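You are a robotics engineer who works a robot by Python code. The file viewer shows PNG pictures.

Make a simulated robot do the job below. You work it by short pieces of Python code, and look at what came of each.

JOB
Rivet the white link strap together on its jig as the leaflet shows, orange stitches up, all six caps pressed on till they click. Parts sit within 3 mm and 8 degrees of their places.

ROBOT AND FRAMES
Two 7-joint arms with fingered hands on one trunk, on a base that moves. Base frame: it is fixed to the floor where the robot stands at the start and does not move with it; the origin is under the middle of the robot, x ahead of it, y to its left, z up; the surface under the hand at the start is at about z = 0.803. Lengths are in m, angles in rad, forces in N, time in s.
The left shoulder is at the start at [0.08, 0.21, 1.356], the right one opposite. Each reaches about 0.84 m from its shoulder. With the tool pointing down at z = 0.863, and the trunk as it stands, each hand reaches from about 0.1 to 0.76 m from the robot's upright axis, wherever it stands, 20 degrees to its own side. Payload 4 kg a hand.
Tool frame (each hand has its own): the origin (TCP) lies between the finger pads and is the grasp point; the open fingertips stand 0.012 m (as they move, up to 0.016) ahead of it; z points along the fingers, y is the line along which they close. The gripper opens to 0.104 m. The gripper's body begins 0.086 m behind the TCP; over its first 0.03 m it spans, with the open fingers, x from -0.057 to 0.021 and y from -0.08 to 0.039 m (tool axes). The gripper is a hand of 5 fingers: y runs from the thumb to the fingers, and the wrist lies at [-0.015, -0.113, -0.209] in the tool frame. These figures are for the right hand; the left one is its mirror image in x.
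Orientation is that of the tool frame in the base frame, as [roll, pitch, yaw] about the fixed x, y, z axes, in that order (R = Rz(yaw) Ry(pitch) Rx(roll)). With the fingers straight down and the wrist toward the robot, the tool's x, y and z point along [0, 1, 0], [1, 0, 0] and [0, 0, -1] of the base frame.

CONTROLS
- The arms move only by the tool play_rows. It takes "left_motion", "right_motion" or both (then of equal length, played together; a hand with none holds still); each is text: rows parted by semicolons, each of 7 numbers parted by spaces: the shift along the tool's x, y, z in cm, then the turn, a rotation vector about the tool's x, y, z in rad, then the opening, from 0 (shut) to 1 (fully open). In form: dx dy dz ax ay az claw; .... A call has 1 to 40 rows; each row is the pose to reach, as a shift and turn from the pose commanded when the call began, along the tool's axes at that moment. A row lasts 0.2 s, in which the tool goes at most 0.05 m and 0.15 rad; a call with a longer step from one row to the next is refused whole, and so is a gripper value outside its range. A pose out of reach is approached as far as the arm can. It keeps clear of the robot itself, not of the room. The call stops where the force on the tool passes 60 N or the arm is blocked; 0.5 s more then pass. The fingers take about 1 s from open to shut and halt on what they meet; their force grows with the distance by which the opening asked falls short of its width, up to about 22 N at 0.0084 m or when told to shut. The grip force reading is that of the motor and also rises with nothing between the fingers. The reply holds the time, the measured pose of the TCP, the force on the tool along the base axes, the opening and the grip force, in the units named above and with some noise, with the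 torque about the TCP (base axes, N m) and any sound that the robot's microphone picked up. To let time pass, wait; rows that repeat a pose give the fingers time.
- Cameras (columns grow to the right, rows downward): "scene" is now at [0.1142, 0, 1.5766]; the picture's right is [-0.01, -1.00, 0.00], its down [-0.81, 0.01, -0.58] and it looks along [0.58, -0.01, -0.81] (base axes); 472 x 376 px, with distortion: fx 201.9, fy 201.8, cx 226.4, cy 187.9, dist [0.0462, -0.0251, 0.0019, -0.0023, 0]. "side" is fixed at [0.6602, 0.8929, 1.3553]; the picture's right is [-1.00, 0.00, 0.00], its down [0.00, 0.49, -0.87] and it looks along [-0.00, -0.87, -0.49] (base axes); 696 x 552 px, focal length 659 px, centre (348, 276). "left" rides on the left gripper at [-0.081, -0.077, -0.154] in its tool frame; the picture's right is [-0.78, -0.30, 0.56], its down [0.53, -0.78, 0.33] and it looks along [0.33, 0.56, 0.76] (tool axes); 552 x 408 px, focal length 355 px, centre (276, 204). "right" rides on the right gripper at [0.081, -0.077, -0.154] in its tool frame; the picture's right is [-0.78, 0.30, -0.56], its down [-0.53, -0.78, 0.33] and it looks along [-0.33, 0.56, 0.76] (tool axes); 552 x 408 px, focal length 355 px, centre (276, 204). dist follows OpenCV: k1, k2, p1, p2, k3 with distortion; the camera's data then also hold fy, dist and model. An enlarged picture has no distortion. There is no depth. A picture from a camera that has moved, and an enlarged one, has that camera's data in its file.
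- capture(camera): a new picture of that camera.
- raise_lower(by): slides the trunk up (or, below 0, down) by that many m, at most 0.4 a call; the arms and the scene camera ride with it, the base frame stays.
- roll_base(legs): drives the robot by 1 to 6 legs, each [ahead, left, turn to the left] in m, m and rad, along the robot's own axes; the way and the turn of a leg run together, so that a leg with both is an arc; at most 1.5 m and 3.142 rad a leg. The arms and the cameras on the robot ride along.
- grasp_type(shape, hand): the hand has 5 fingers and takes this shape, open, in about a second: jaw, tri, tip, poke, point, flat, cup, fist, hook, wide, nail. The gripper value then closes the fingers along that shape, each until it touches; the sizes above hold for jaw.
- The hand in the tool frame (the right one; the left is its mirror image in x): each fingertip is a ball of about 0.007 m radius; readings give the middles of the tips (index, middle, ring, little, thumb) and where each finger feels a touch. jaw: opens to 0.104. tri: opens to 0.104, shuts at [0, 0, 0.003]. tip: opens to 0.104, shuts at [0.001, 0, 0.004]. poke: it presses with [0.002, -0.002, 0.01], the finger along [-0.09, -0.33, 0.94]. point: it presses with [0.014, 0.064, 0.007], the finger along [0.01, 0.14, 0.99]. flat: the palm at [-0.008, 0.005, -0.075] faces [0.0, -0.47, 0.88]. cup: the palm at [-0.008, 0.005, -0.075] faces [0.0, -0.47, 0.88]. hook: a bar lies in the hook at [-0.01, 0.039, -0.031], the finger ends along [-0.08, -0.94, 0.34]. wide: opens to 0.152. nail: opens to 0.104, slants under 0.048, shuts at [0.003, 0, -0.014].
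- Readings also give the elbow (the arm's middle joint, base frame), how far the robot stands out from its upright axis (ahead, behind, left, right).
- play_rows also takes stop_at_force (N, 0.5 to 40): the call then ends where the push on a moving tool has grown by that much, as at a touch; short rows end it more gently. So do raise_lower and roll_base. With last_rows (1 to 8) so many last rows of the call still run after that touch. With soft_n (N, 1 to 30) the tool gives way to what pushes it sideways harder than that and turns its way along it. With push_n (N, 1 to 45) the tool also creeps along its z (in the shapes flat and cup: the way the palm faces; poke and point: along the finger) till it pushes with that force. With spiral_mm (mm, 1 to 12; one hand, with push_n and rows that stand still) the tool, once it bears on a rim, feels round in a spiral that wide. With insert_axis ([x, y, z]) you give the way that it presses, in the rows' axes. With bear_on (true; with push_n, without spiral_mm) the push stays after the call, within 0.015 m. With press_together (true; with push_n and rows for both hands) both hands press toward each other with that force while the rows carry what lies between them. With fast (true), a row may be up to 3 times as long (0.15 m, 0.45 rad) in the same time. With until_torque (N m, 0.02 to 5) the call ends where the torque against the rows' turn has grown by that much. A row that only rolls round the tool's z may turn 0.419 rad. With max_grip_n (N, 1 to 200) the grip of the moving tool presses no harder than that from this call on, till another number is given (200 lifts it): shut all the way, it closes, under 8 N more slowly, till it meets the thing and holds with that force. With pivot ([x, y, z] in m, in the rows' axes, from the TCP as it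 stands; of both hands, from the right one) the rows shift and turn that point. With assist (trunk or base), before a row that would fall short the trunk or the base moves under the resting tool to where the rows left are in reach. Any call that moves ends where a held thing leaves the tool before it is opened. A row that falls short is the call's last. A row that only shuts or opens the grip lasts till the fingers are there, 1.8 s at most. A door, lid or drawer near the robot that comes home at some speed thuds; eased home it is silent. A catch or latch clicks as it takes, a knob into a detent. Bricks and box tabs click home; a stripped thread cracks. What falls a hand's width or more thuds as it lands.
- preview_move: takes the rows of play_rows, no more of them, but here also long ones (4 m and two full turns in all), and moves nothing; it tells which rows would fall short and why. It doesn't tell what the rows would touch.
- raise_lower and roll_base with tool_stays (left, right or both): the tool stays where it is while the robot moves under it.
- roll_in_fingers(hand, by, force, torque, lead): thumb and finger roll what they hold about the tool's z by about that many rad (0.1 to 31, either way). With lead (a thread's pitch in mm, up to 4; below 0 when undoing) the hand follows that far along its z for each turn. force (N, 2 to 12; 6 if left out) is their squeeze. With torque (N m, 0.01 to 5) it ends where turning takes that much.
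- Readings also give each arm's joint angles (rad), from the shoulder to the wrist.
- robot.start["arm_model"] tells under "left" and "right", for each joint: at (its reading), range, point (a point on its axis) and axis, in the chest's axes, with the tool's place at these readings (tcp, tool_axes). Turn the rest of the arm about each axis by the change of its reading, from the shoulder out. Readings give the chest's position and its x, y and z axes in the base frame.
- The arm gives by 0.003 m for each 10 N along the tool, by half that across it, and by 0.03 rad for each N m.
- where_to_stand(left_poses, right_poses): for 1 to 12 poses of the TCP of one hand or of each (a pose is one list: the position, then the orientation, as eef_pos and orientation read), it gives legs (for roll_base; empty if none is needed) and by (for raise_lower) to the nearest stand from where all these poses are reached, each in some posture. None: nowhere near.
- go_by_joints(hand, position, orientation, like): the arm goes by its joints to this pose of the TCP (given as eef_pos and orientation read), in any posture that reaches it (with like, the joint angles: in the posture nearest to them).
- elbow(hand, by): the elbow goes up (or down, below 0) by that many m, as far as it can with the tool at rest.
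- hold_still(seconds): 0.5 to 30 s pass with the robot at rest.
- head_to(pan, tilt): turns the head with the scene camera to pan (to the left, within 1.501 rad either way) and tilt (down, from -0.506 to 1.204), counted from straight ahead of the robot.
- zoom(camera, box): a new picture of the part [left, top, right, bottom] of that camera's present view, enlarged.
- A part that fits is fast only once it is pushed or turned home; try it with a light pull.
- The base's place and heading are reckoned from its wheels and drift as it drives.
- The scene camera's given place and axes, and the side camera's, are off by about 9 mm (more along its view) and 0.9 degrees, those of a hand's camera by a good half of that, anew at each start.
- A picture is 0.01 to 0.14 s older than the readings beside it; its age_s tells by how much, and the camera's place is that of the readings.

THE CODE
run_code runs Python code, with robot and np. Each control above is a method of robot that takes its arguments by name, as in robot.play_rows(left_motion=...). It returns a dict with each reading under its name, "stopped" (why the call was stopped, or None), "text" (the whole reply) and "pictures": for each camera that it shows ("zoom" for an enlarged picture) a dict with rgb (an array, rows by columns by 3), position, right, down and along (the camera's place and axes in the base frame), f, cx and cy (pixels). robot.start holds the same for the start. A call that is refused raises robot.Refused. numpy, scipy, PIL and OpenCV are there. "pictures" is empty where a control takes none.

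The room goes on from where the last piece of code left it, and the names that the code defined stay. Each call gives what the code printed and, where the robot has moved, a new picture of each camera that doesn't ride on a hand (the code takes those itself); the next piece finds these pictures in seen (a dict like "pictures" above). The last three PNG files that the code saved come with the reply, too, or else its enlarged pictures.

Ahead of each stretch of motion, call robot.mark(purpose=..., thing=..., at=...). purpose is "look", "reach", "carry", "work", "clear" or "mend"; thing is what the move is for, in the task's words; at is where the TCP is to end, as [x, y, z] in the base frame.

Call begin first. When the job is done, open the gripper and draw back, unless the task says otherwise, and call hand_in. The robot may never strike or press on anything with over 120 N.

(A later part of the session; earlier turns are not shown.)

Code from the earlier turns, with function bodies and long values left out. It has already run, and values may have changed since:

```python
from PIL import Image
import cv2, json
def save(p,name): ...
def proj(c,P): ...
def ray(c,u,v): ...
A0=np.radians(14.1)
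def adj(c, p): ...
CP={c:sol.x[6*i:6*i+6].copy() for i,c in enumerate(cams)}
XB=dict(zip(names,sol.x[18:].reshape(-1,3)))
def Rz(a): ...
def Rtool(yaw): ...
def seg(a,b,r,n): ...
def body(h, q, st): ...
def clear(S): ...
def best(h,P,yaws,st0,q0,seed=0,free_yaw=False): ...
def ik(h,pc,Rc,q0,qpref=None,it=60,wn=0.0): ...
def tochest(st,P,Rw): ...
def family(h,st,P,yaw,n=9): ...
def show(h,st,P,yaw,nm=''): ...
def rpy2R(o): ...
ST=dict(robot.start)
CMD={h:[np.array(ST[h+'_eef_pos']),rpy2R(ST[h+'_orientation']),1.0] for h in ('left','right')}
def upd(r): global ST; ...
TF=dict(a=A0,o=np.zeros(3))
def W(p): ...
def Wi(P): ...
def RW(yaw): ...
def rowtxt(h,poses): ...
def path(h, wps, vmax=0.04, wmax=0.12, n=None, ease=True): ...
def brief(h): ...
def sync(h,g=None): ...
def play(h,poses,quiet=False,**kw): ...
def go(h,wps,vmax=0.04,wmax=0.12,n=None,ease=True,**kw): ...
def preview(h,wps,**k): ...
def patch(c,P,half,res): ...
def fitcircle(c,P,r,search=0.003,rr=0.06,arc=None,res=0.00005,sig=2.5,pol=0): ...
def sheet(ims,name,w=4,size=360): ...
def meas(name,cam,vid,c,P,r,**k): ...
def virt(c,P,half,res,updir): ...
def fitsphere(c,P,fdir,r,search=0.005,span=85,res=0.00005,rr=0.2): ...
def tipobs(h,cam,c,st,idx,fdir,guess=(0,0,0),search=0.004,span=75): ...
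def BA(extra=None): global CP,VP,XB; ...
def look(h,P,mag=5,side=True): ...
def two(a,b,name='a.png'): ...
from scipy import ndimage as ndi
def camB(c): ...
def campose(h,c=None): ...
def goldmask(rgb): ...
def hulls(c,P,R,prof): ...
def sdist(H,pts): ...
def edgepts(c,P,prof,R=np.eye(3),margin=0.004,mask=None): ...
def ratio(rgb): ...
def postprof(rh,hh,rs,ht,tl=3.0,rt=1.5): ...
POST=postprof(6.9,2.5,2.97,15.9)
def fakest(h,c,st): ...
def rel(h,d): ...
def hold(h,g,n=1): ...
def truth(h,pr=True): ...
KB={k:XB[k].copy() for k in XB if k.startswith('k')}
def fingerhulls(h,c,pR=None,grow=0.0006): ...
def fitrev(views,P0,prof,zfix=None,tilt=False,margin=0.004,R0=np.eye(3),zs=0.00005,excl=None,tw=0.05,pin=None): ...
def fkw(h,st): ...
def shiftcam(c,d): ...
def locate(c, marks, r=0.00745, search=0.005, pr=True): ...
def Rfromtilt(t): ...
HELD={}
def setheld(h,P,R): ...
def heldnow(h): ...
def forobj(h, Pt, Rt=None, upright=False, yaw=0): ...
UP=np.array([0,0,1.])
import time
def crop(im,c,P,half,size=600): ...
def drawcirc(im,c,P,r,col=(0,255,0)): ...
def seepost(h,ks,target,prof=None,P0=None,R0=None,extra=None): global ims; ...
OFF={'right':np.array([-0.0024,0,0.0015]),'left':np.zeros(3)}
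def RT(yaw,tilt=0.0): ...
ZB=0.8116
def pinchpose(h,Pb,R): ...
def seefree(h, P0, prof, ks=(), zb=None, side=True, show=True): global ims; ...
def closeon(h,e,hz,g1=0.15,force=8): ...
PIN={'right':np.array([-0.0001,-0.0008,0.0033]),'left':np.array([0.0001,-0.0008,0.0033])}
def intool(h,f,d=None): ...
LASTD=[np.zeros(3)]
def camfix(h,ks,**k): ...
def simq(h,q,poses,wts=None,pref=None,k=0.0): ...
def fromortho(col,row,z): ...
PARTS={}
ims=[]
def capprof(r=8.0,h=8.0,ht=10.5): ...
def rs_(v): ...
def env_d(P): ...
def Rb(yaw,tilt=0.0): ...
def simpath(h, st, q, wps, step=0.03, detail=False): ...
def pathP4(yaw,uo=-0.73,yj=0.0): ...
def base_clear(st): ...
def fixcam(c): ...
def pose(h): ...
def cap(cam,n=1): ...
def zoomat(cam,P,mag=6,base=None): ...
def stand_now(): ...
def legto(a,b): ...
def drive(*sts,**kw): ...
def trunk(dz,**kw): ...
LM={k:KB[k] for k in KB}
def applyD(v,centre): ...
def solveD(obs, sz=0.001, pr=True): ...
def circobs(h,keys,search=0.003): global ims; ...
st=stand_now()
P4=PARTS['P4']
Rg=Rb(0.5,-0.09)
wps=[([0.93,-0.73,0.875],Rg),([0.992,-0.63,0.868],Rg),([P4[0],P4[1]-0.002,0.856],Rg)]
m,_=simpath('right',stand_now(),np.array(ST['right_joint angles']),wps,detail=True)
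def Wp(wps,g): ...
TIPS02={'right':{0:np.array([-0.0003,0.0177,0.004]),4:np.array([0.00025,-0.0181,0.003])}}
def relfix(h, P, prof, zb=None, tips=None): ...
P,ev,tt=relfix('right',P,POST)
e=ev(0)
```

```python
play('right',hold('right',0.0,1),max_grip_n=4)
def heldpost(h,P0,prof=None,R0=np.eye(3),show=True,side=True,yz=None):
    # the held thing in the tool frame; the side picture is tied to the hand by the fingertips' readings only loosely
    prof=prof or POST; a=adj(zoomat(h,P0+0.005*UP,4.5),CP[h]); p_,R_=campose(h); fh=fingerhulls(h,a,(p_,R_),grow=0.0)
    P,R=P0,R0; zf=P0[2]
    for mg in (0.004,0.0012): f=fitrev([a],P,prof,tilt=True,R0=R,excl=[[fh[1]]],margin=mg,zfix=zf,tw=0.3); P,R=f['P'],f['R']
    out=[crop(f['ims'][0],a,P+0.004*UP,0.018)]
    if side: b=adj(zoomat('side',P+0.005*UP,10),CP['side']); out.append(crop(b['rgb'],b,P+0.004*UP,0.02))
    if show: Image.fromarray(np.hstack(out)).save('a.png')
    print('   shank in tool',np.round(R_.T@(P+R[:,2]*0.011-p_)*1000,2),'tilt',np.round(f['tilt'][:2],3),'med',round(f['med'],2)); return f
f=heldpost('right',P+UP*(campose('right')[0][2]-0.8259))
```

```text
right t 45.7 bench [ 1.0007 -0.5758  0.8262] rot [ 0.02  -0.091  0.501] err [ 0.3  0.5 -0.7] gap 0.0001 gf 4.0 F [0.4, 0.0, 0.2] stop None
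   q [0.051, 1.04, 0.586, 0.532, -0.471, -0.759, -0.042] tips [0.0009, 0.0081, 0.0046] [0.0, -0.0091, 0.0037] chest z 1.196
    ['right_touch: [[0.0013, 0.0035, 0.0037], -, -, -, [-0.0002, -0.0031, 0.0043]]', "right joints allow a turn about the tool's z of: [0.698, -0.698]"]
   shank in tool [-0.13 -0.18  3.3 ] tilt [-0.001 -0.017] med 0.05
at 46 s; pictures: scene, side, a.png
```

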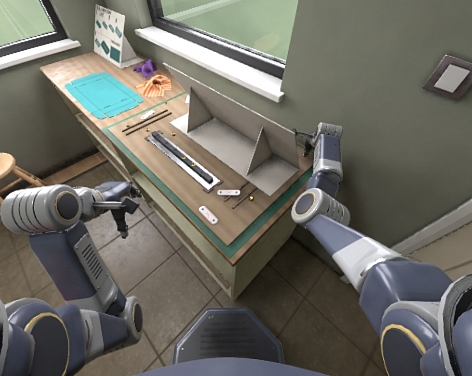

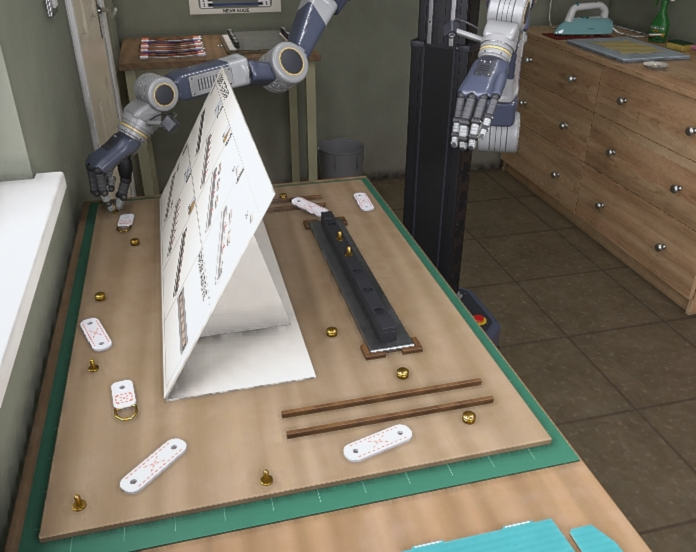

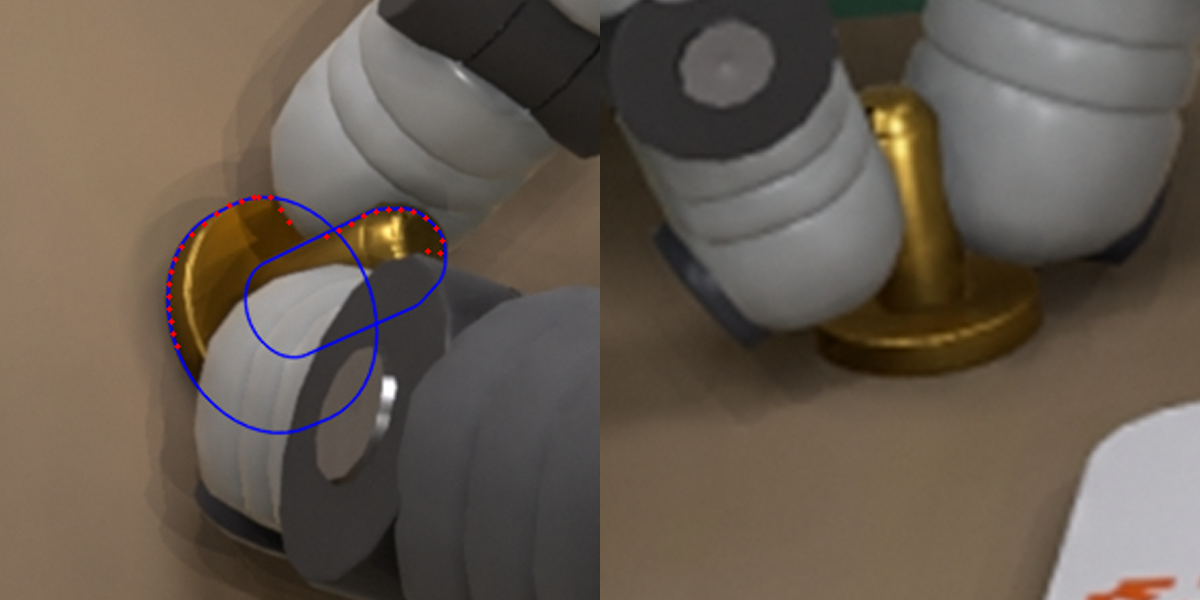

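```python
P0=f['P']+(CMD['right'][0]-campose('right')[0])
setheld('right',P0,f['R'])
robot.mark(purpose='carry',thing='post',at=list(KB['k6']+0.012*UP))
go('right',[(rel('right',[0,-0.001,0.006]),None,0),(rel('right',[-0.003,-0.008,0.016]),None,0)],vmax=0.008)
def heldtrue(h):
    p_,R_=campose(h); return p_+R_@HELD[h][0],R_@HELD[h][1]
Pn,Rn=heldtrue('right'); f=heldpost('right',Pn,R0=Rn)
```

```text
right t 47.5 bench [ 0.9986 -0.5833  0.8424] rot [ 0.02  -0.091  0.501] err [ 1.2  1.2 -0.5] gap 0.0001 gf 3.9 F [-0.6, -0.3, 0.4] stop None
   q [0.017, 1.03, 0.635, 0.632, -0.471, -0.826, -0.094] tips [0.001, 0.0068, 0.0036] [-0.001, -0.0089, 0.003] chest z 1.1956
    ['right_touch: [[0.0008, 0.0023, 0.0041], -, -, -, [0.0002, -0.003, 0.0035]]', "right joints allow a turn about the tool's z of: [0.698, -0.698]"]
   shank in tool [-0.1  -0.52  3.27] tilt [-0.012 -0.02 ] med 0.06
at 48 s; pictures: scene, side, a.png
```

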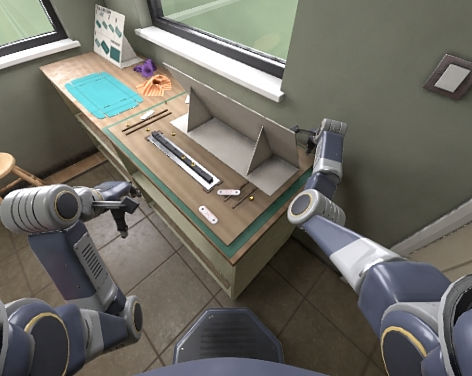

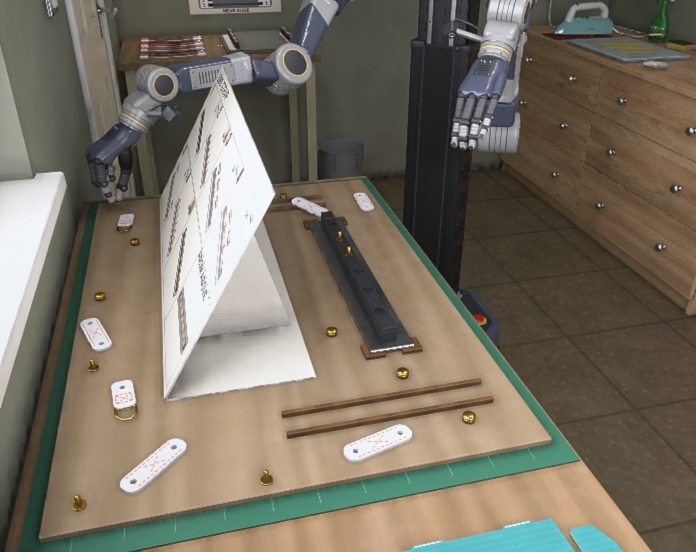

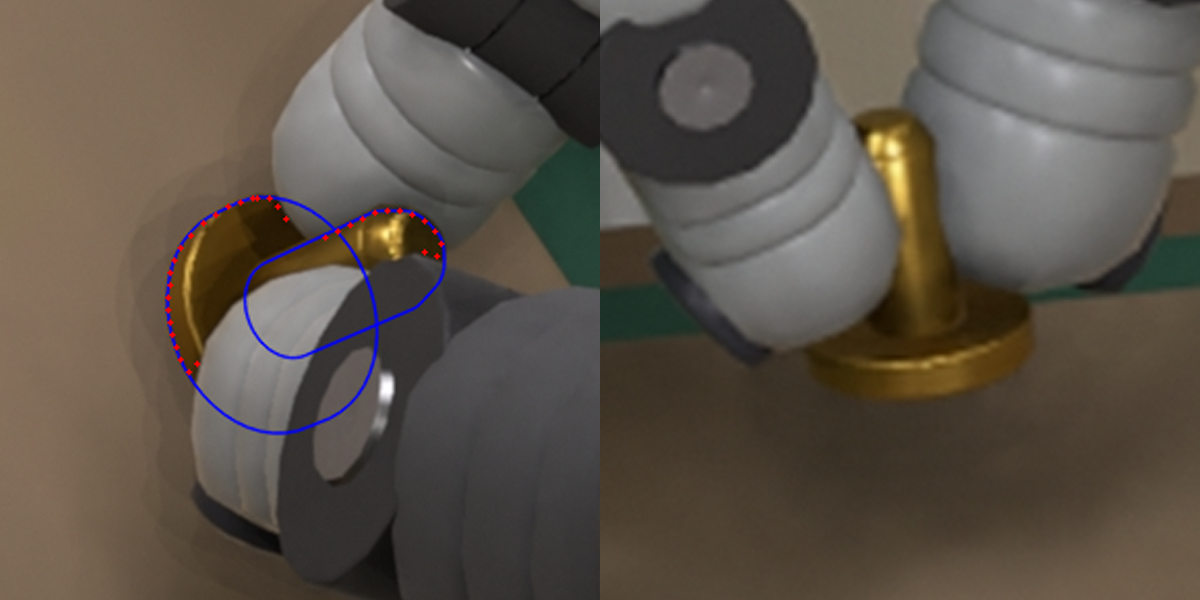

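```python
SEAT=[[(2.3,6.9),(2.5,6.85)],POST[1]]
ims=[]; dl=camfix('left',['k2','k3','k6']); POSTS={}; im2=[]
for k in ('k4','k5'):
    P=KB[k]-0.0025*UP; a=shiftcam(adj(zoomat('left',P+0.008*UP,8),CP['left']),dl); b=adj(zoomat('side',P+0.008*UP,12),CP['side'])
    for mg in (0.003,0.001): f=fitrev([a,b],P,SEAT,margin=mg); P=f['P']
    POSTS[k]=P; print(k,np.round(Rz(-A0)@(P-KB[k])*1000,2),round(f['med'],2)); im2+=[crop(i,c,P+0.007*UP,0.014,350) for i,c in zip(f['ims'],(a,b))]
sheet(im2,'b.png',4,350)
Rg=Rb(0.55,-0.09); Rj=Rz(-A0)@Rz(-0.25)@CMD['right'][1]
pt=Wi(KB['k6']+0.005*UP-Rz(A0)@Rj@HELD['right'][0])
wps=[([0.975,-0.65,0.855],Rg),([0.90,-0.715,0.862],Rg),([0.76,-0.71,0.868],Rg),([0.63,-0.58,0.878],Rb(0.4,-0.09)),(pt+[0,-0.03,0.02],Rj),(pt+[0,0,0.006],Rj),(pt,Rj)]
m,_=simpath('right',stand_now(),np.array(ST['right_joint angles']),wps,detail=True); print(m, len(path('right',Wp(wps,0),vmax=0.04)))
```

```text
shift [ 0.81 -1.42  0.09] res [0.06, 0.04, 0.09]
k4 [-0.67  0.27 -2.73] 0.21
k5 [ 0.36  0.04 -2.65] 0.17
    [ 0.999 -0.583  0.846] q [ 0.02  1.03  0.64  0.63 -0.47 -0.83 -0.09] elbow [ 0.61 -0.78  1.03] {'leaf': 0.033, 'sill': 0.158, 'wall': 0.028, 'guss': 0.084}
    [ 0.975 -0.65   0.855] q [-0.02  0.86  0.7   1.02 -0.28 -1.03 -0.36] elbow [ 0.58 -0.79  0.99] {'leaf': 0.018, 'sill': 0.223, 'wall': 0.05, 'guss': 0.126}
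    [ 0.9   -0.715  0.862] q [-0.16  0.59  0.77  1.51 -0.14 -1.25 -0.41] elbow [ 0.52 -0.83  0.94] {'leaf': 0.049, 'sill': 0.306, 'wall': 0.125, 'guss': 0.176}
    [ 0.76  -0.71   0.868] q [-0.57  0.19  0.76  1.96 -0.15 -1.36 -0.  ] elbow [ 0.44 -0.92  0.9 ] {'leaf': 0.079, 'sill': 0.375, 'wall': 0.265, 'guss': 0.183}
    [ 0.63  -0.58   0.878] q [-0.94  0.36  0.48  1.78 -0.69 -1.54  0.67] elbow [ 0.42 -0.88  0.91] {'leaf': 0.125, 'sill': 0.406, 'wall': 0.399, 'guss': 0.09}
    [ 0.607 -0.391  0.879] q [-0.84  0.98  0.39  0.79 -0.98 -1.4   1.13] elbow [ 0.42 -0.73  1.01] {'leaf': 0.148, 'sill': 0.386, 'wall': 0.427, 'guss': 0.096}
    [ 0.607 -0.361  0.865] q [-0.79  1.1   0.36  0.5  -1.02 -1.31  1.27] elbow [ 0.43 -0.7   1.04] {'leaf': 0.155, 'sill': 0.386, 'wall': 0.427, 'guss': 0.115}
    [ 0.607 -0.361  0.859] q [-0.78  1.1   0.36  0.49 -1.02 -1.3   1.28] elbow [ 0.43 -0.7   1.04] {'leaf': 0.159, 'sill': 0.386, 'wall': 0.427, 'guss': 0.115}
{'leaf': 0.017, 'sill': 0.158, 'wall': 0.028, 'guss': 0.07, 'jm': 0.387, 'err': 0.0, 'table': 0.095} 25
at 48 s; pictures: b.png
```

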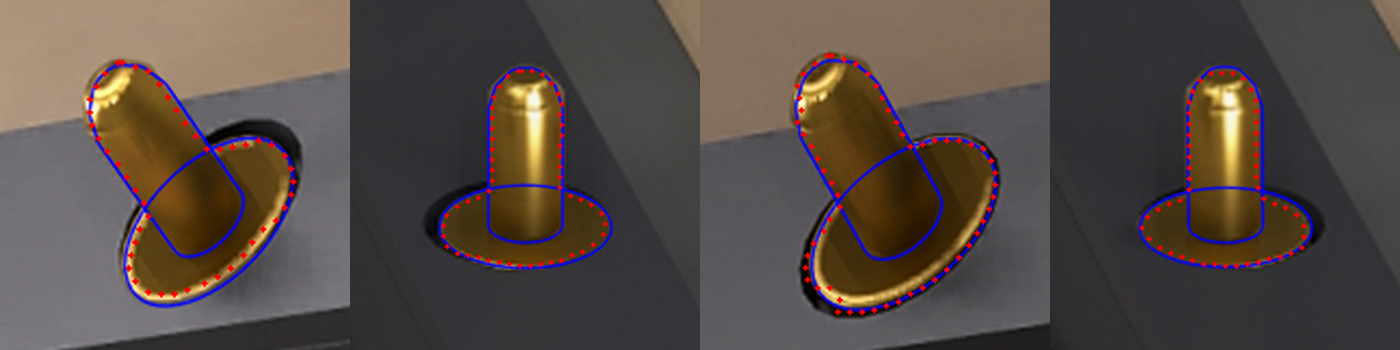

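```python
def goldmask(rgb):
    f=cv2.GaussianBlur(rgb.astype(np.float32),(0,0),1.0); r,g,b=f[...,0],f[...,1],f[...,2]; q=(b+2)/(r+2)
    bg=cv2.GaussianBlur(cv2.dilate(cv2.medianBlur(q,5),np.ones((13,13),np.uint8)),(0,0),2)
    thr=np.clip(0.2+0.46*(bg-0.2),0.42,0.6)
    m=((q<thr)&(r>14))|((r>200)&(g>170)&(b<g-50)&(g>0.83*r))
    m=ndi.binary_closing(m,iterations=3); m=ndi.binary_fill_holes(m); return ndi.binary_opening(m,iterations=2)
for k in ('k4','k5'):
    P=POSTS[k]; a=shiftcam(adj(zoomat('left',P+0.008*UP,8),CP['left']),dl); b=adj(zoomat('side',P+0.008*UP,12),CP['side'])
    for mg in (0.002,0.001): f=fitrev([a,b],P,SEAT,margin=mg); P=f['P']
    POSTS[k]=P; print(k,np.round(Rz(-A0)@(P-KB[k])*1000,2),round(f['med'],2))
wps[0]=([0.988,-0.66,0.855],Rg); wps[1]=([0.905,-0.722,0.862],Rg)
go('right',Wp(wps,0),vmax=0.04)
def camfix(h,ks,r=0.00745):
    c0=cap(h); A=np.zeros((3,3)); bb=np.zeros(3); rows=[]
    for k in ks:
        if k in POSTS:
            P=POSTS[k]; c=adj(zoomat(h,P+0.006*UP,5,base=c0),CP[h]); Q=P
            for mg in (0.006,0.001): f=fitrev([c],Q,SEAT,zfix=P[2],margin=mg); Q=f['P']
            P=P+0.005*UP; d=Q+0.005*UP-c['position']; d/=np.linalg.norm(d); ims.append(crop(f['ims'][0],c,Q+0.006*UP,0.014,300))
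        else:
            P=LM[k]; c=adj(zoomat(h,P,base=c0),CP[h]); f=fitcircle(c,P,r if k[0]=='k' else 0.00365,search=0.005,rr=0.03); d=ray(c,*f['px']); ims.append(f['im'])
        M=np.eye(3)-np.outer(d,d); A+=M; bb+=M@(P-c['position']); rows.append((M,P-c['position']))
    d=np.linalg.solve(A+np.diag([1e-5,1e-5,2e-3]),bb); LASTD[0]=d
    print('   shift',np.round(Rz(-TF['a'])@d*1000,2),'res',[round(float(np.linalg.norm(M@(P-d)))*1000,2) for M,P in rows]); return d
time.sleep(0.2); f=seepost('right',['k4','k5'],KB['k6']); intool('right',f); sheet(ims,'b.png',2,300)
```

```text
k4 [-0.56  0.45 -2.56] 0.15
k5 [ 0.55  0.15 -2.66] 0.13
right t 53.5 bench [ 0.6079 -0.3596  0.8591] rot [ 0.008 -0.089  0.255] err [ 0.6  1.7 -0.3] gap 0.0001 gf 3.9 F [0.7, 0.7, -0.3] stop None
   q [-0.773, 1.086, 0.321, 0.511, -0.977, -1.309, 1.265] tips [0.0005, 0.0074, 0.0053] [0.0, -0.0095, 0.0042] chest z 1.196
    ['right_touch: [[0.0014, 0.0033, 0.0043], -, -, -, [0.0016, -0.0027, 0.0036]]', "right joints allow a turn about the tool's z of: [0.175, -2.094]"]
   shift [-2.33 -1.07 -0.07] res [0.38, 0.38]
   part - target [0.57 0.09 4.61] tilt [ 0.022 -0.017] med 0.14
   shank point 10.5 mm up, in the tool frame [0.14 0.33 5.18]
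at 54 s; pictures: scene, side, a.png, b.png
```

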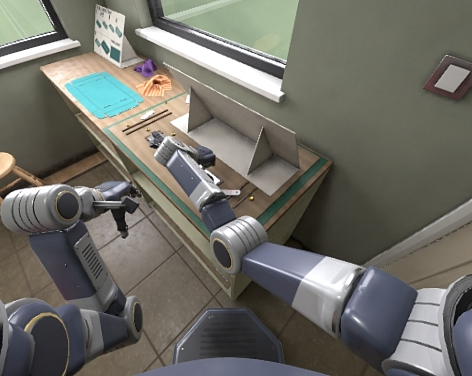

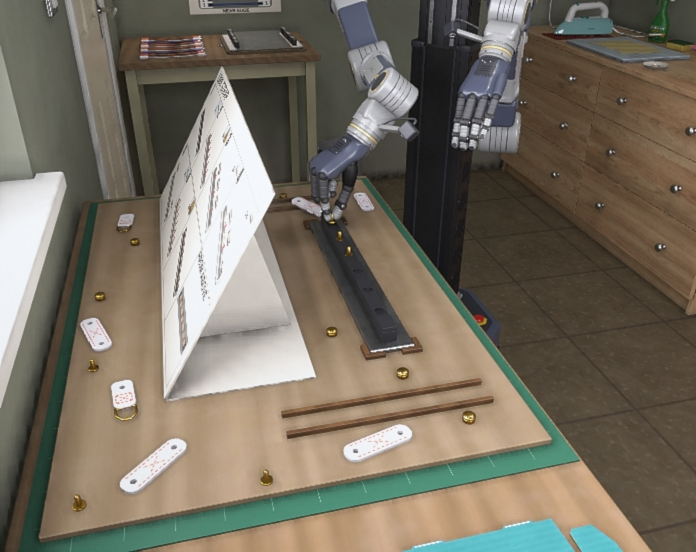

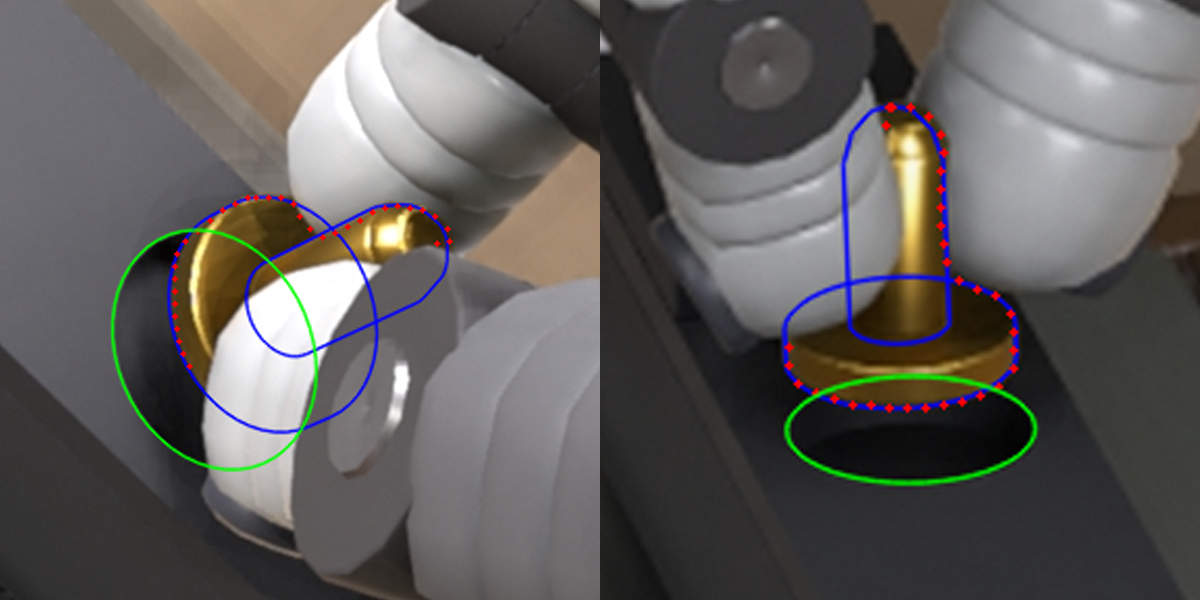

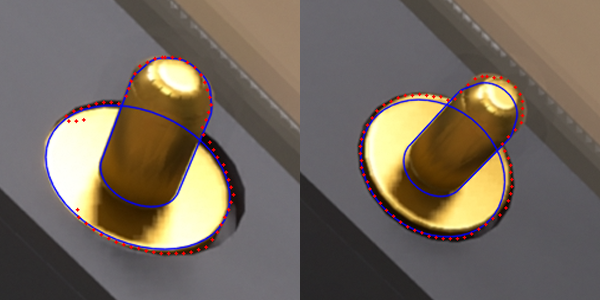

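```python
def camfix(h,ks,r=0.00745):
    c0=cap(h); A=np.zeros((3,3)); bb=np.zeros(3); rows=[]
    for k in ks:
        arc=None
        if isinstance(k,tuple): k,arc=k
        if k in POSTS:
            P=POSTS[k]+0.0025*UP; rad=0.00688; kw=dict(pol=-1)
        else: P=LM[k]; rad=r if k[0]=='k' else 0.00365; kw={}
        c=adj(zoomat(h,P,base=c0),CP[h]); cs=shiftcam(c,LASTD[0] if arc else np.zeros(3))
        f=fitcircle(cs,P,rad,search=0.0015 if arc else 0.005,rr=0 if arc else 0.015,arc=arc,**kw); d=ray(c,*f['px']); ims.append(f['im'])
        M=np.eye(3)-np.outer(d,d); w=1
        A+=M*w; bb+=w*M@(P-c['position']); rows.append((M,P-c['position']))
        LASTD[0]=np.linalg.solve(A+np.diag([1e-5,1e-5,4e-3]),bb)
    d=LASTD[0]
    print('   shift',np.round(Rz(-TF['a'])@d*1000,2),'res',[round(float(np.linalg.norm(M@(P-d)))*1000,2) for M,P in rows]); return d
f=seepost('right',['k4','k5',('k6',(50,200))],KB['k6']); intool('right',f); sheet(ims,'b.png',3,400)
```

```text
shift [-2.34 -1.06 -0.2 ] res [0.05, 0.09, 0.06]
   part - target [0.5  0.14 4.58] tilt [ 0.026 -0.025] med 0.12
   shank point 10.5 mm up, in the tool frame [0.09 0.32 5.08]
at 54 s; pictures: a.png, b.png
```

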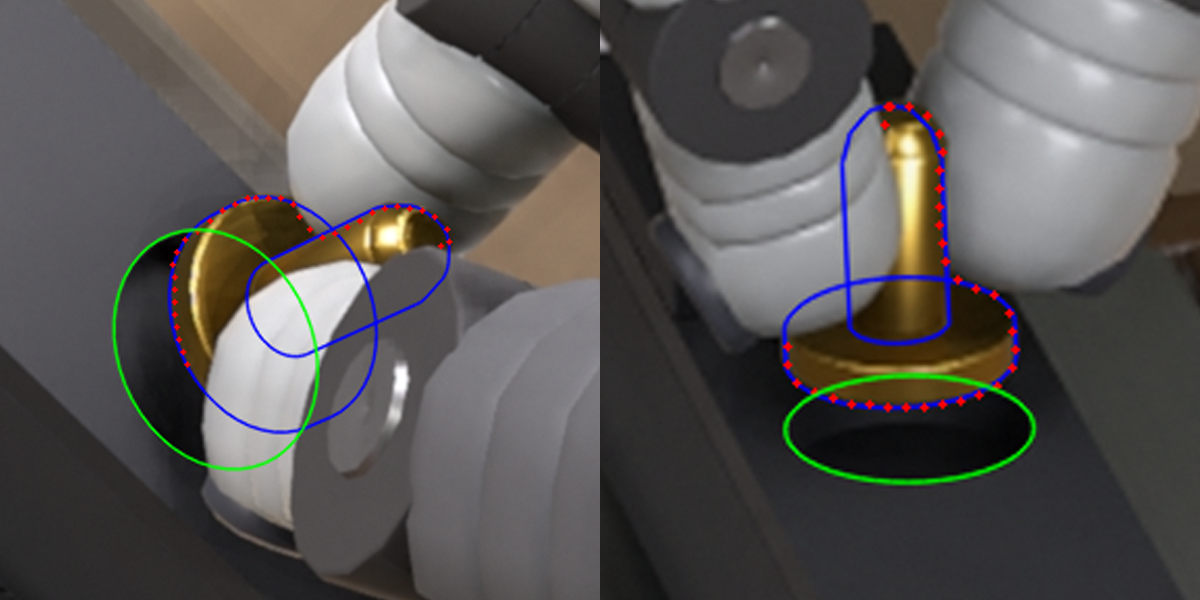

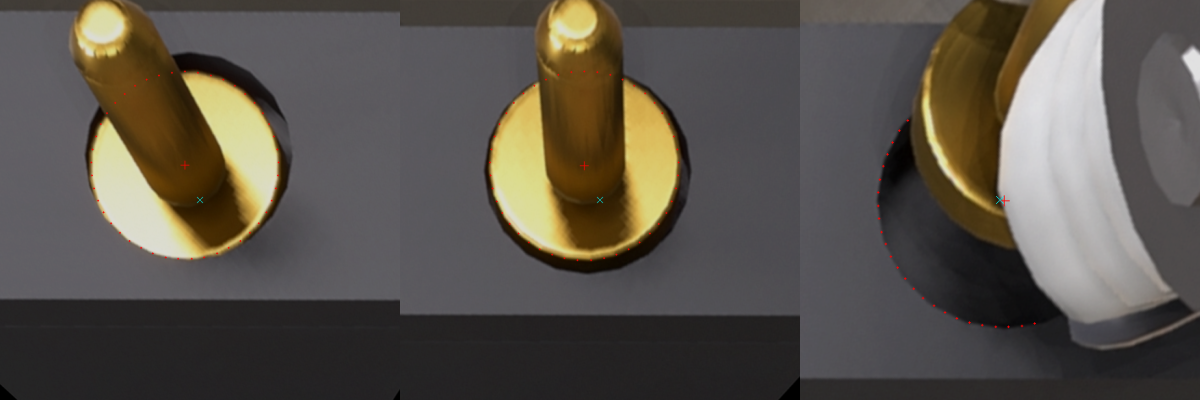

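```python
def insertpost(h,k,ks,f,tol=0.00045,maxit=4):
    for it in range(maxit):
        e=f['P']-KB[k]; lat=np.linalg.norm(e[:2])
        if lat<tol and e[2]<0.0022:
            go(h,[(CMD[h][0]-e*[0.7,0.7,1]-0.0021*UP,None,0)],n=2,ease=False); time.sleep(0.2)
            return seepost(h,ks,KB[k],P0=KB[k]-0.002*UP,R0=np.eye(3))
        setheld(h,f['P'],f['R']); pt,Rt=forobj(h,KB[k]+(0.0008 if e[2]>0.002 else 0.0002)*UP,upright=bool(np.linalg.norm(f['tilt'][:2])>0.045))
        go(h,[(pt,Rt,0)],n=2,ease=False); time.sleep(0.2)
        f=seepost(h,ks,KB[k]); intool(h,f)
        if ST['stopped']: break
    return f
f=insertpost('right','k6',['k4','k5'],f)
```

```text
right t 54.4 bench [ 0.6079 -0.3613  0.8558] rot [ 0.008 -0.089  0.255] err [1.4 0.3 0.2] gap 0.0001 gf 3.9 F [0.6, -0.1, -0.6] stop None
   q [-0.771, 1.086, 0.319, 0.496, -0.979, -1.3, 1.276] tips [0.0005, 0.0074, 0.0053] [0.0, -0.0095, 0.0042] chest z 1.196
    ['right_touch: [[0.0019, 0.0031, 0.0042], -, -, -, [0.0007, -0.0026, 0.0042]]', "right joints allow a turn about the tool's z of: [0.175, -2.094]"]
   shift [-1.76 -0.88  1.06] res [0.01, 0.01]
   part - target [0.61 0.05 0.53] tilt [ 0.026 -0.02 ] med 0.17
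   shank point 10.5 mm up, in the tool frame [0.09 0.48 5.45]
right t 55.0 bench [ 0.6062 -0.3604  0.8553] rot [ 0.008 -0.089  0.255] err [0.1 0.9 0.1] gap 0.0001 gf 3.6 F [-0.3, 0.3, -0.3] stop None
   q [-0.773, 1.086, 0.318, 0.496, -0.979, -1.302, 1.278] tips [0.0005, 0.0074, 0.0053] [0.0, -0.0095, 0.0042] chest z 1.196
    ['right_touch: [[0.0017, 0.0028, 0.0044], -, -, -, [0.0012, -0.0026, 0.0039]]', "right joints allow a turn about the tool's z of: [0.175, -2.094]"]
   shift [-0.81 -1.09  0.5 ] res [0.01, 0.01]
   part - target [-0.4   0.57  0.4 ] tilt [ 0.013 -0.007] med 0.18
   shank point 10.5 mm up, in the tool frame [0.12 0.38 5.42]
right t 55.6 bench [ 0.6073 -0.3615  0.8557] rot [ 0.008 -0.089  0.255] err [0.9 0.6 0.7] gap 0.0001 gf 4.1 F [1.1, -0.1, -0.4] stop None
   q [-0.773, 1.084, 0.319, 0.499, -0.979, -1.302, 1.276] tips [0.0005, 0.0074, 0.0053] [0.0, -0.0095, 0.0042] chest z 1.196
    ['right_touch: [[0.0012, 0.0029, 0.0038], -, -, -, [0.0009, -0.0024, 0.0038]]', "right joints allow a turn about the tool's z of: [0.175, -2.094]"]
   shift [-0.69 -0.22  0.94] res [0.02, 0.02]
   part - target [-0.35  0.13  0.22] tilt [ 0.021 -0.028] med 0.12
   shank point 10.5 mm up, in the tool frame [-0.02  0.54  5.59]
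right t 56.7 bench [ 0.6073 -0.3598  0.8538] rot [ 0.008 -0.089  0.255] err [0.2 2.2 1.1] gap 0.0001 gf 4.2 F [0.1, 0.0, 0.7] stop None
   q [-0.771, 1.084, 0.318, 0.49, -0.979, -1.297, 1.283] tips [0.0005, 0.0074, 0.0053] [0.0, -0.0095, 0.0042] chest z 1.1961
    ['right_touch: [[0.0005, 0.003, 0.0033], -, -, -, [0.0002, -0.0052, 0.0058]]', "right joints allow a turn about the tool's z of: [0.175, -2.094]"]
   shift [-1.68 -1.5   0.02] res [0.03, 0.03]
   part - target [-0.14  0.09 -0.89] tilt [ 0.007 -0.068] med 0.1
at 57 s; pictures: scene, side, a.png
```

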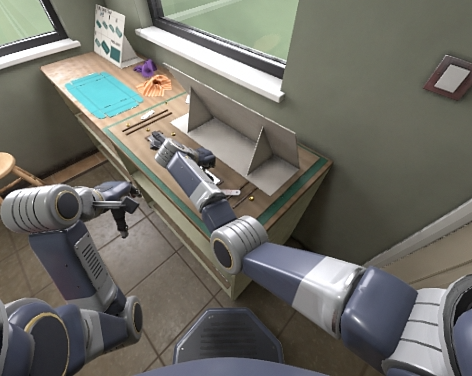

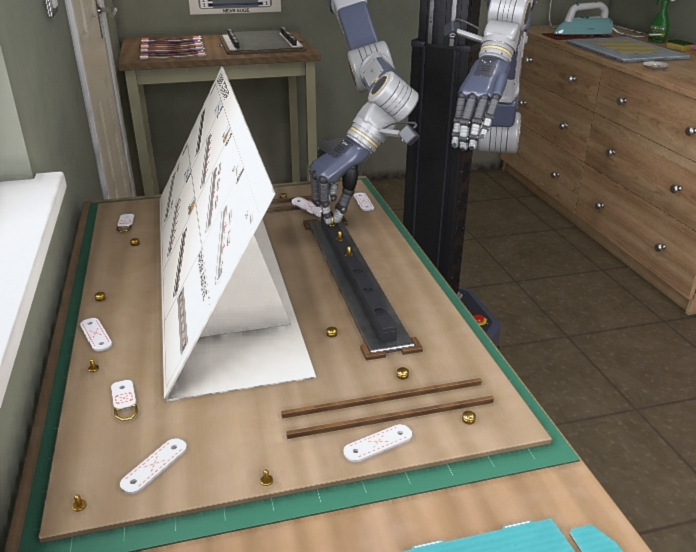

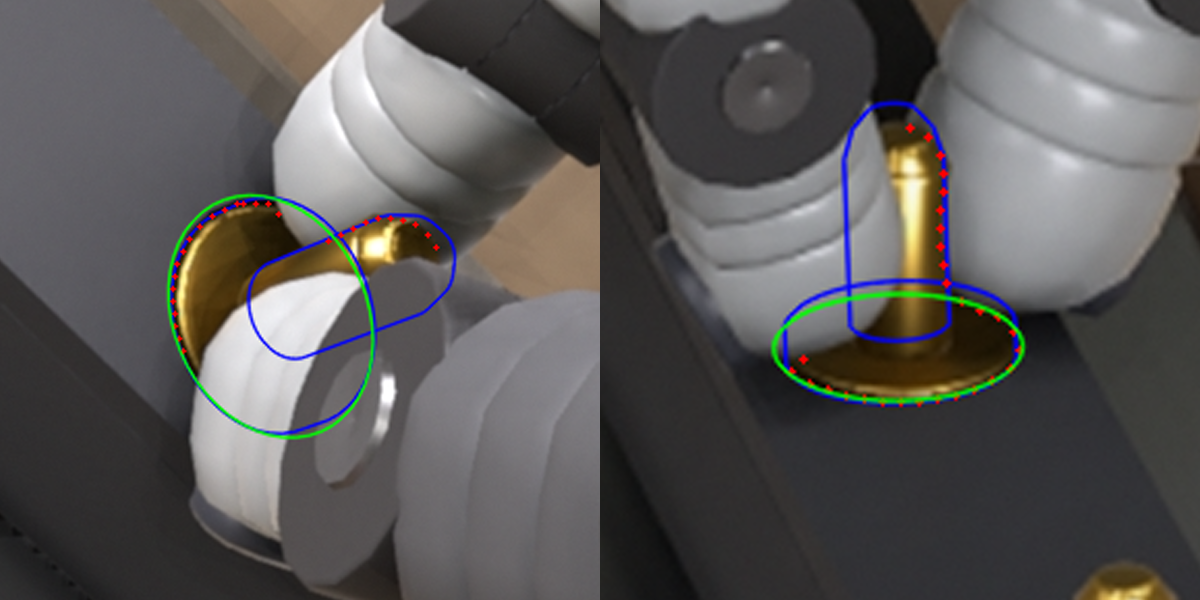

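```python
def chestpose(p,yaw,tilt=-0.09):
    st=stand_now(); return W(Rz(st[2])@np.array([p[0],p[1],0])+np.array([st[0],st[1],p[2]])),RT(st[2]+yaw,tilt)
pT,RTv=chestpose([0.40,-0.24,0.97],0.1)
robot.mark(purpose='clear',thing='post',at=list(pT))
p0,R0_,_=CMD['right']
play('right',[(p0+0.0004*UP,R0_,0.18)],quiet=True)
wps=[(Wi(p0)+[0,0,0.035],Rz(-A0)@R0_),(Wi(pT),Rz(-A0)@RTv)]
m,_=simpath('right',stand_now(),np.array(ST['right_joint angles']),wps); print(m)
if m['leaf']>0.02 and m['jm']>0.05: go('right',Wp(wps,0.25))
save(zoomat('side',KB['k5'],8),'a.png')
def pathA(yj):
    out=[]
    for nm,yaw,k,via in (('P2',-0.4,'k3',[]),('P1',-0.4,'k2',[[0.8,0.17,0.87]]),('P3',-0.7,'k1',[[0.76,0.14,0.87],[0.91,0.135,0.865],[0.99,0.06,0.86]])):
        R=Rb(yaw,-0.09); P=PARTS[nm]; K=Wi(KB[k])
        out+=[(v,R) for v in via]+[([P[0],P[1],0.86],R),([P[0],P[1],0.826],R),([P[0],P[1],0.855],R)]+[(v,R) for v in via[::-1]]+[([0.62,K[1]+0.1,0.89],Rb(yj,-0.09)),([K[0],K[1],0.853],Rb(yj,-0.09)),([K[0],K[1]+0.01,0.89],Rb(yj,-0.09))]
    return out
qL=np.array(ST['left_joint angles']); res=[]; t0=time.time()
for st in [(0.17,u_,hd,dz) for u_ in (-0.02,0.06,0.14,0.22) for hd in (-0.7,-1.0,-1.25) for dz in (-0.16,-0.22)]:
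    m,q2=simpath('left',st,qL,[([0.62,0.1,0.92],Rb(-0.4,-0.09))],step=0.05); m,q2=simpath('left',st,q2,pathA(-0.4),step=0.07)
    if m['err']<0.003: print(st,m)
print(time.time()-t0)
```

```text
{'leaf': 0.05, 'sill': 0.363, 'wall': 0.336, 'guss': 0.046, 'jm': 0.074, 'err': 0.0, 'table': 0.09}
right t 62.3 bench [ 0.6861 -0.7527  0.9702] rot [ 0.046 -0.083  0.906] err [1.6 0.6 0.2] gap 0.0264 gf 0.2 F [0.2, -0.3, -0.1] stop None
   q [-0.428, 0.363, 0.794, 2.342, 0.093, -1.941, -0.454] tips [0.0003, 0.0195, 0.0042] [0.0003, -0.0205, 0.0029] chest z 1.1949
    ["right joints allow a turn about the tool's z of: [4.189, -0.175]"]
(0.17, -0.02, -0.7, -0.16) {'leaf': -0.039, 'sill': -0.016, 'wall': 0.019, 'guss': 0.056, 'jm': 0.146, 'err': 0.0, 'table': -0.001}
(0.17, -0.02, -0.7, -0.22) {'leaf': -0.035, 'sill': -0.016, 'wall': 0.019, 'guss': 0.056, 'jm': -0.118, 'err': 0.0, 'table': -0.058}
(0.17, -0.02, -1.0, -0.22) {'leaf': -0.041, 'sill': -0.016, 'wall': 0.019, 'guss': 0.05, 'jm': -0.311, 'err': 0.0, 'table': -0.061}
(0.17, 0.06, -0.7, -0.16) {'leaf': -0.012, 'sill': -0.016, 'wall': 0.019, 'guss': 0.056, 'jm': 0.089, 'err': 0.0, 'table': -0.001}
(0.17, 0.06, -0.7, -0.22) {'leaf': -0.015, 'sill': -0.016, 'wall': 0.019, 'guss': 0.056, 'jm': 0.009, 'err': 0.0, 'table': -0.059}
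(0.17, 0.06, -1.0, -0.16) {'leaf': -0.043, 'sill': -0.016, 'wall': 0.019, 'guss': 0.056, 'jm': 0.066, 'err': 0.0, 'table': -0.005}
(0.17, 0.06, -1.0, -0.22) {'leaf': -0.039, 'sill': -0.016, 'wall': 0.019, 'guss': 0.056, 'jm': -0.128, 'err': 0.0, 'table': -0.062}
(0.17, 0.06, -1.25, -0.22) {'leaf': -0.041, 'sill': -0.016, 'wall': 0.019, 'guss': 0.048, 'jm': -0.296, 'err': 0.001, 'table': -0.063}
(0.17, 0.14, -0.7, -0.22) {'leaf': 0.005, 'sill': -0.016, 'wall': 0.019, 'guss': 0.056, 'jm': 0.038, 'err': 0.0, 'table': -0.059}
(0.17, 0.14, -1.0, -0.16) {'leaf': -0.017, 'sill': -0.016, 'wall': 0.019, 'guss': 0.056, 'jm': 0.027, 'err': 0.0, 'table': -0.006}
(0.17, 0.14, -1.0, -0.22) {'leaf': -0.016, 'sill': -0.016, 'wall': 0.019, 'guss': 0.056, 'jm': -0.051, 'err': 0.0, 'table': -0.064}
(0.17, 0.14, -1.25, -0.22) {'leaf': -0.039, 'sill': -0.016, 'wall': 0.019, 'guss': 0.056, 'jm': -0.082, 'err': 0.0, 'table': -0.062}
(0.17, 0.22, -1.0, -0.16) {'leaf': 0.01, 'sill': -0.016, 'wall': 0.019, 'guss': 0.056, 'jm': 0.036, 'err': 0.0, 'table': -0.005}
(0.17, 0.22, -1.0, -0.22) {'leaf': 0.005, 'sill': -0.016, 'wall': 0.019, 'guss': 0.056, 'jm': 0.026, 'err': 0.0, 'table': -0.064}
(0.17, 0.22, -1.25, -0.16) {'leaf': -0.015, 'sill': -0.016, 'wall': 0.019, 'guss': 0.056, 'jm': 0.034, 'err': 0.0, 'table': -0.006}
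(0.17, 0.22, -1.25, -0.22) {'leaf': -0.015, 'sill': -0.016, 'wall': 0.019, 'guss': 0.056, 'jm': -0.042, 'err': 0.0, 'table': -0.064}
5.229380130767822
at 62 s; pictures: scene, side, a.png
```

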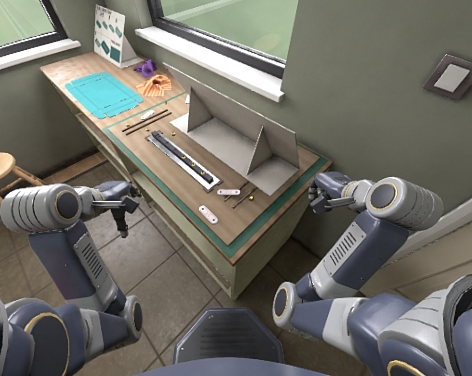

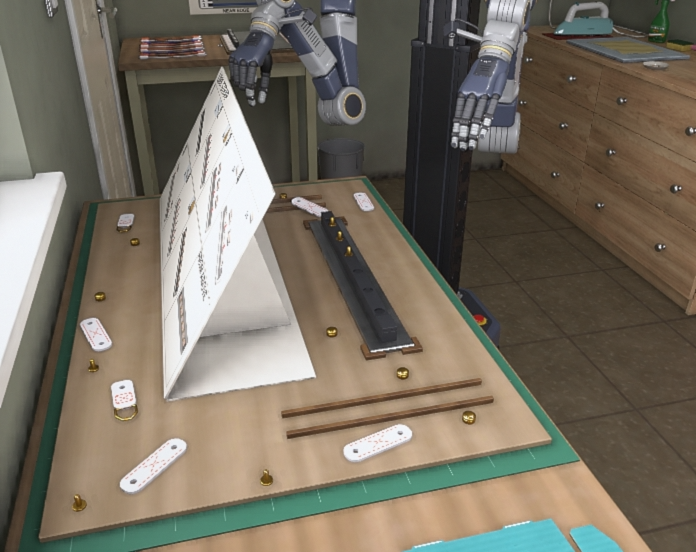

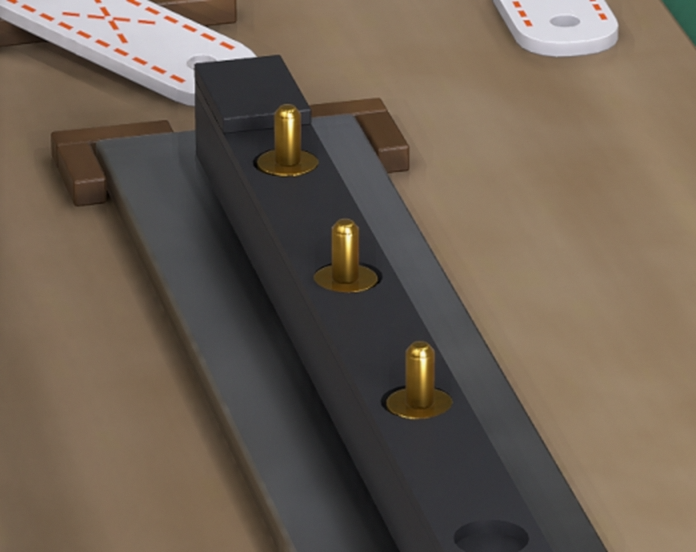

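```python
CP['scene']=np.zeros(6)
zs1=fixcam(robot.zoom(camera='scene',box=[130,100,290,228])['pictures']['zoom'])
zs2=fixcam(robot.zoom(camera='scene',box=[230,95,300,150])['pictures']['zoom'])
zs3=fixcam(robot.zoom(camera='scene',box=[170,200,320,320])['pictures']['zoom'])
def up2(c,s=2): return cv2.resize(c['rgb'],None,fx=s,fy=s,interpolation=cv2.INTER_CUBIC)
pts={'k1':KB['k1'],'k3':KB['k3'],'L5a':LM['L5a'],'L5b':LM['L5b'],'L2a':LM['L2a'],'L2b':LM['L2b'],'bnl':XB['bnl'],'bnr':XB['bnr'],'lnl':XB['lnl'],'tl':W([0.761,0.032,1.076]),'tr':W([0.762,-0.613,1.076])}
im=up2(zs1,3)
for k,P in pts.items():
    u,v=proj(zs1,P)*3; cv2.drawMarker(im,(int(u),int(v)),(255,0,0),cv2.MARKER_CROSS,10,1); cv2.putText(im,k,(int(u)+4,int(v)-4),0,0.45,(255,0,0),1)
Image.fromarray(im).save('a.png'); Image.fromarray(np.hstack([up2(zs2),up2(zs3)])).save('b.png')
zsill=robot.zoom(camera='side',box=[20,160,90,215])['pictures']['zoom']; save(zsill,'c.png')
```

```text
at 62 s; pictures: a.png, b.png, c.png
```

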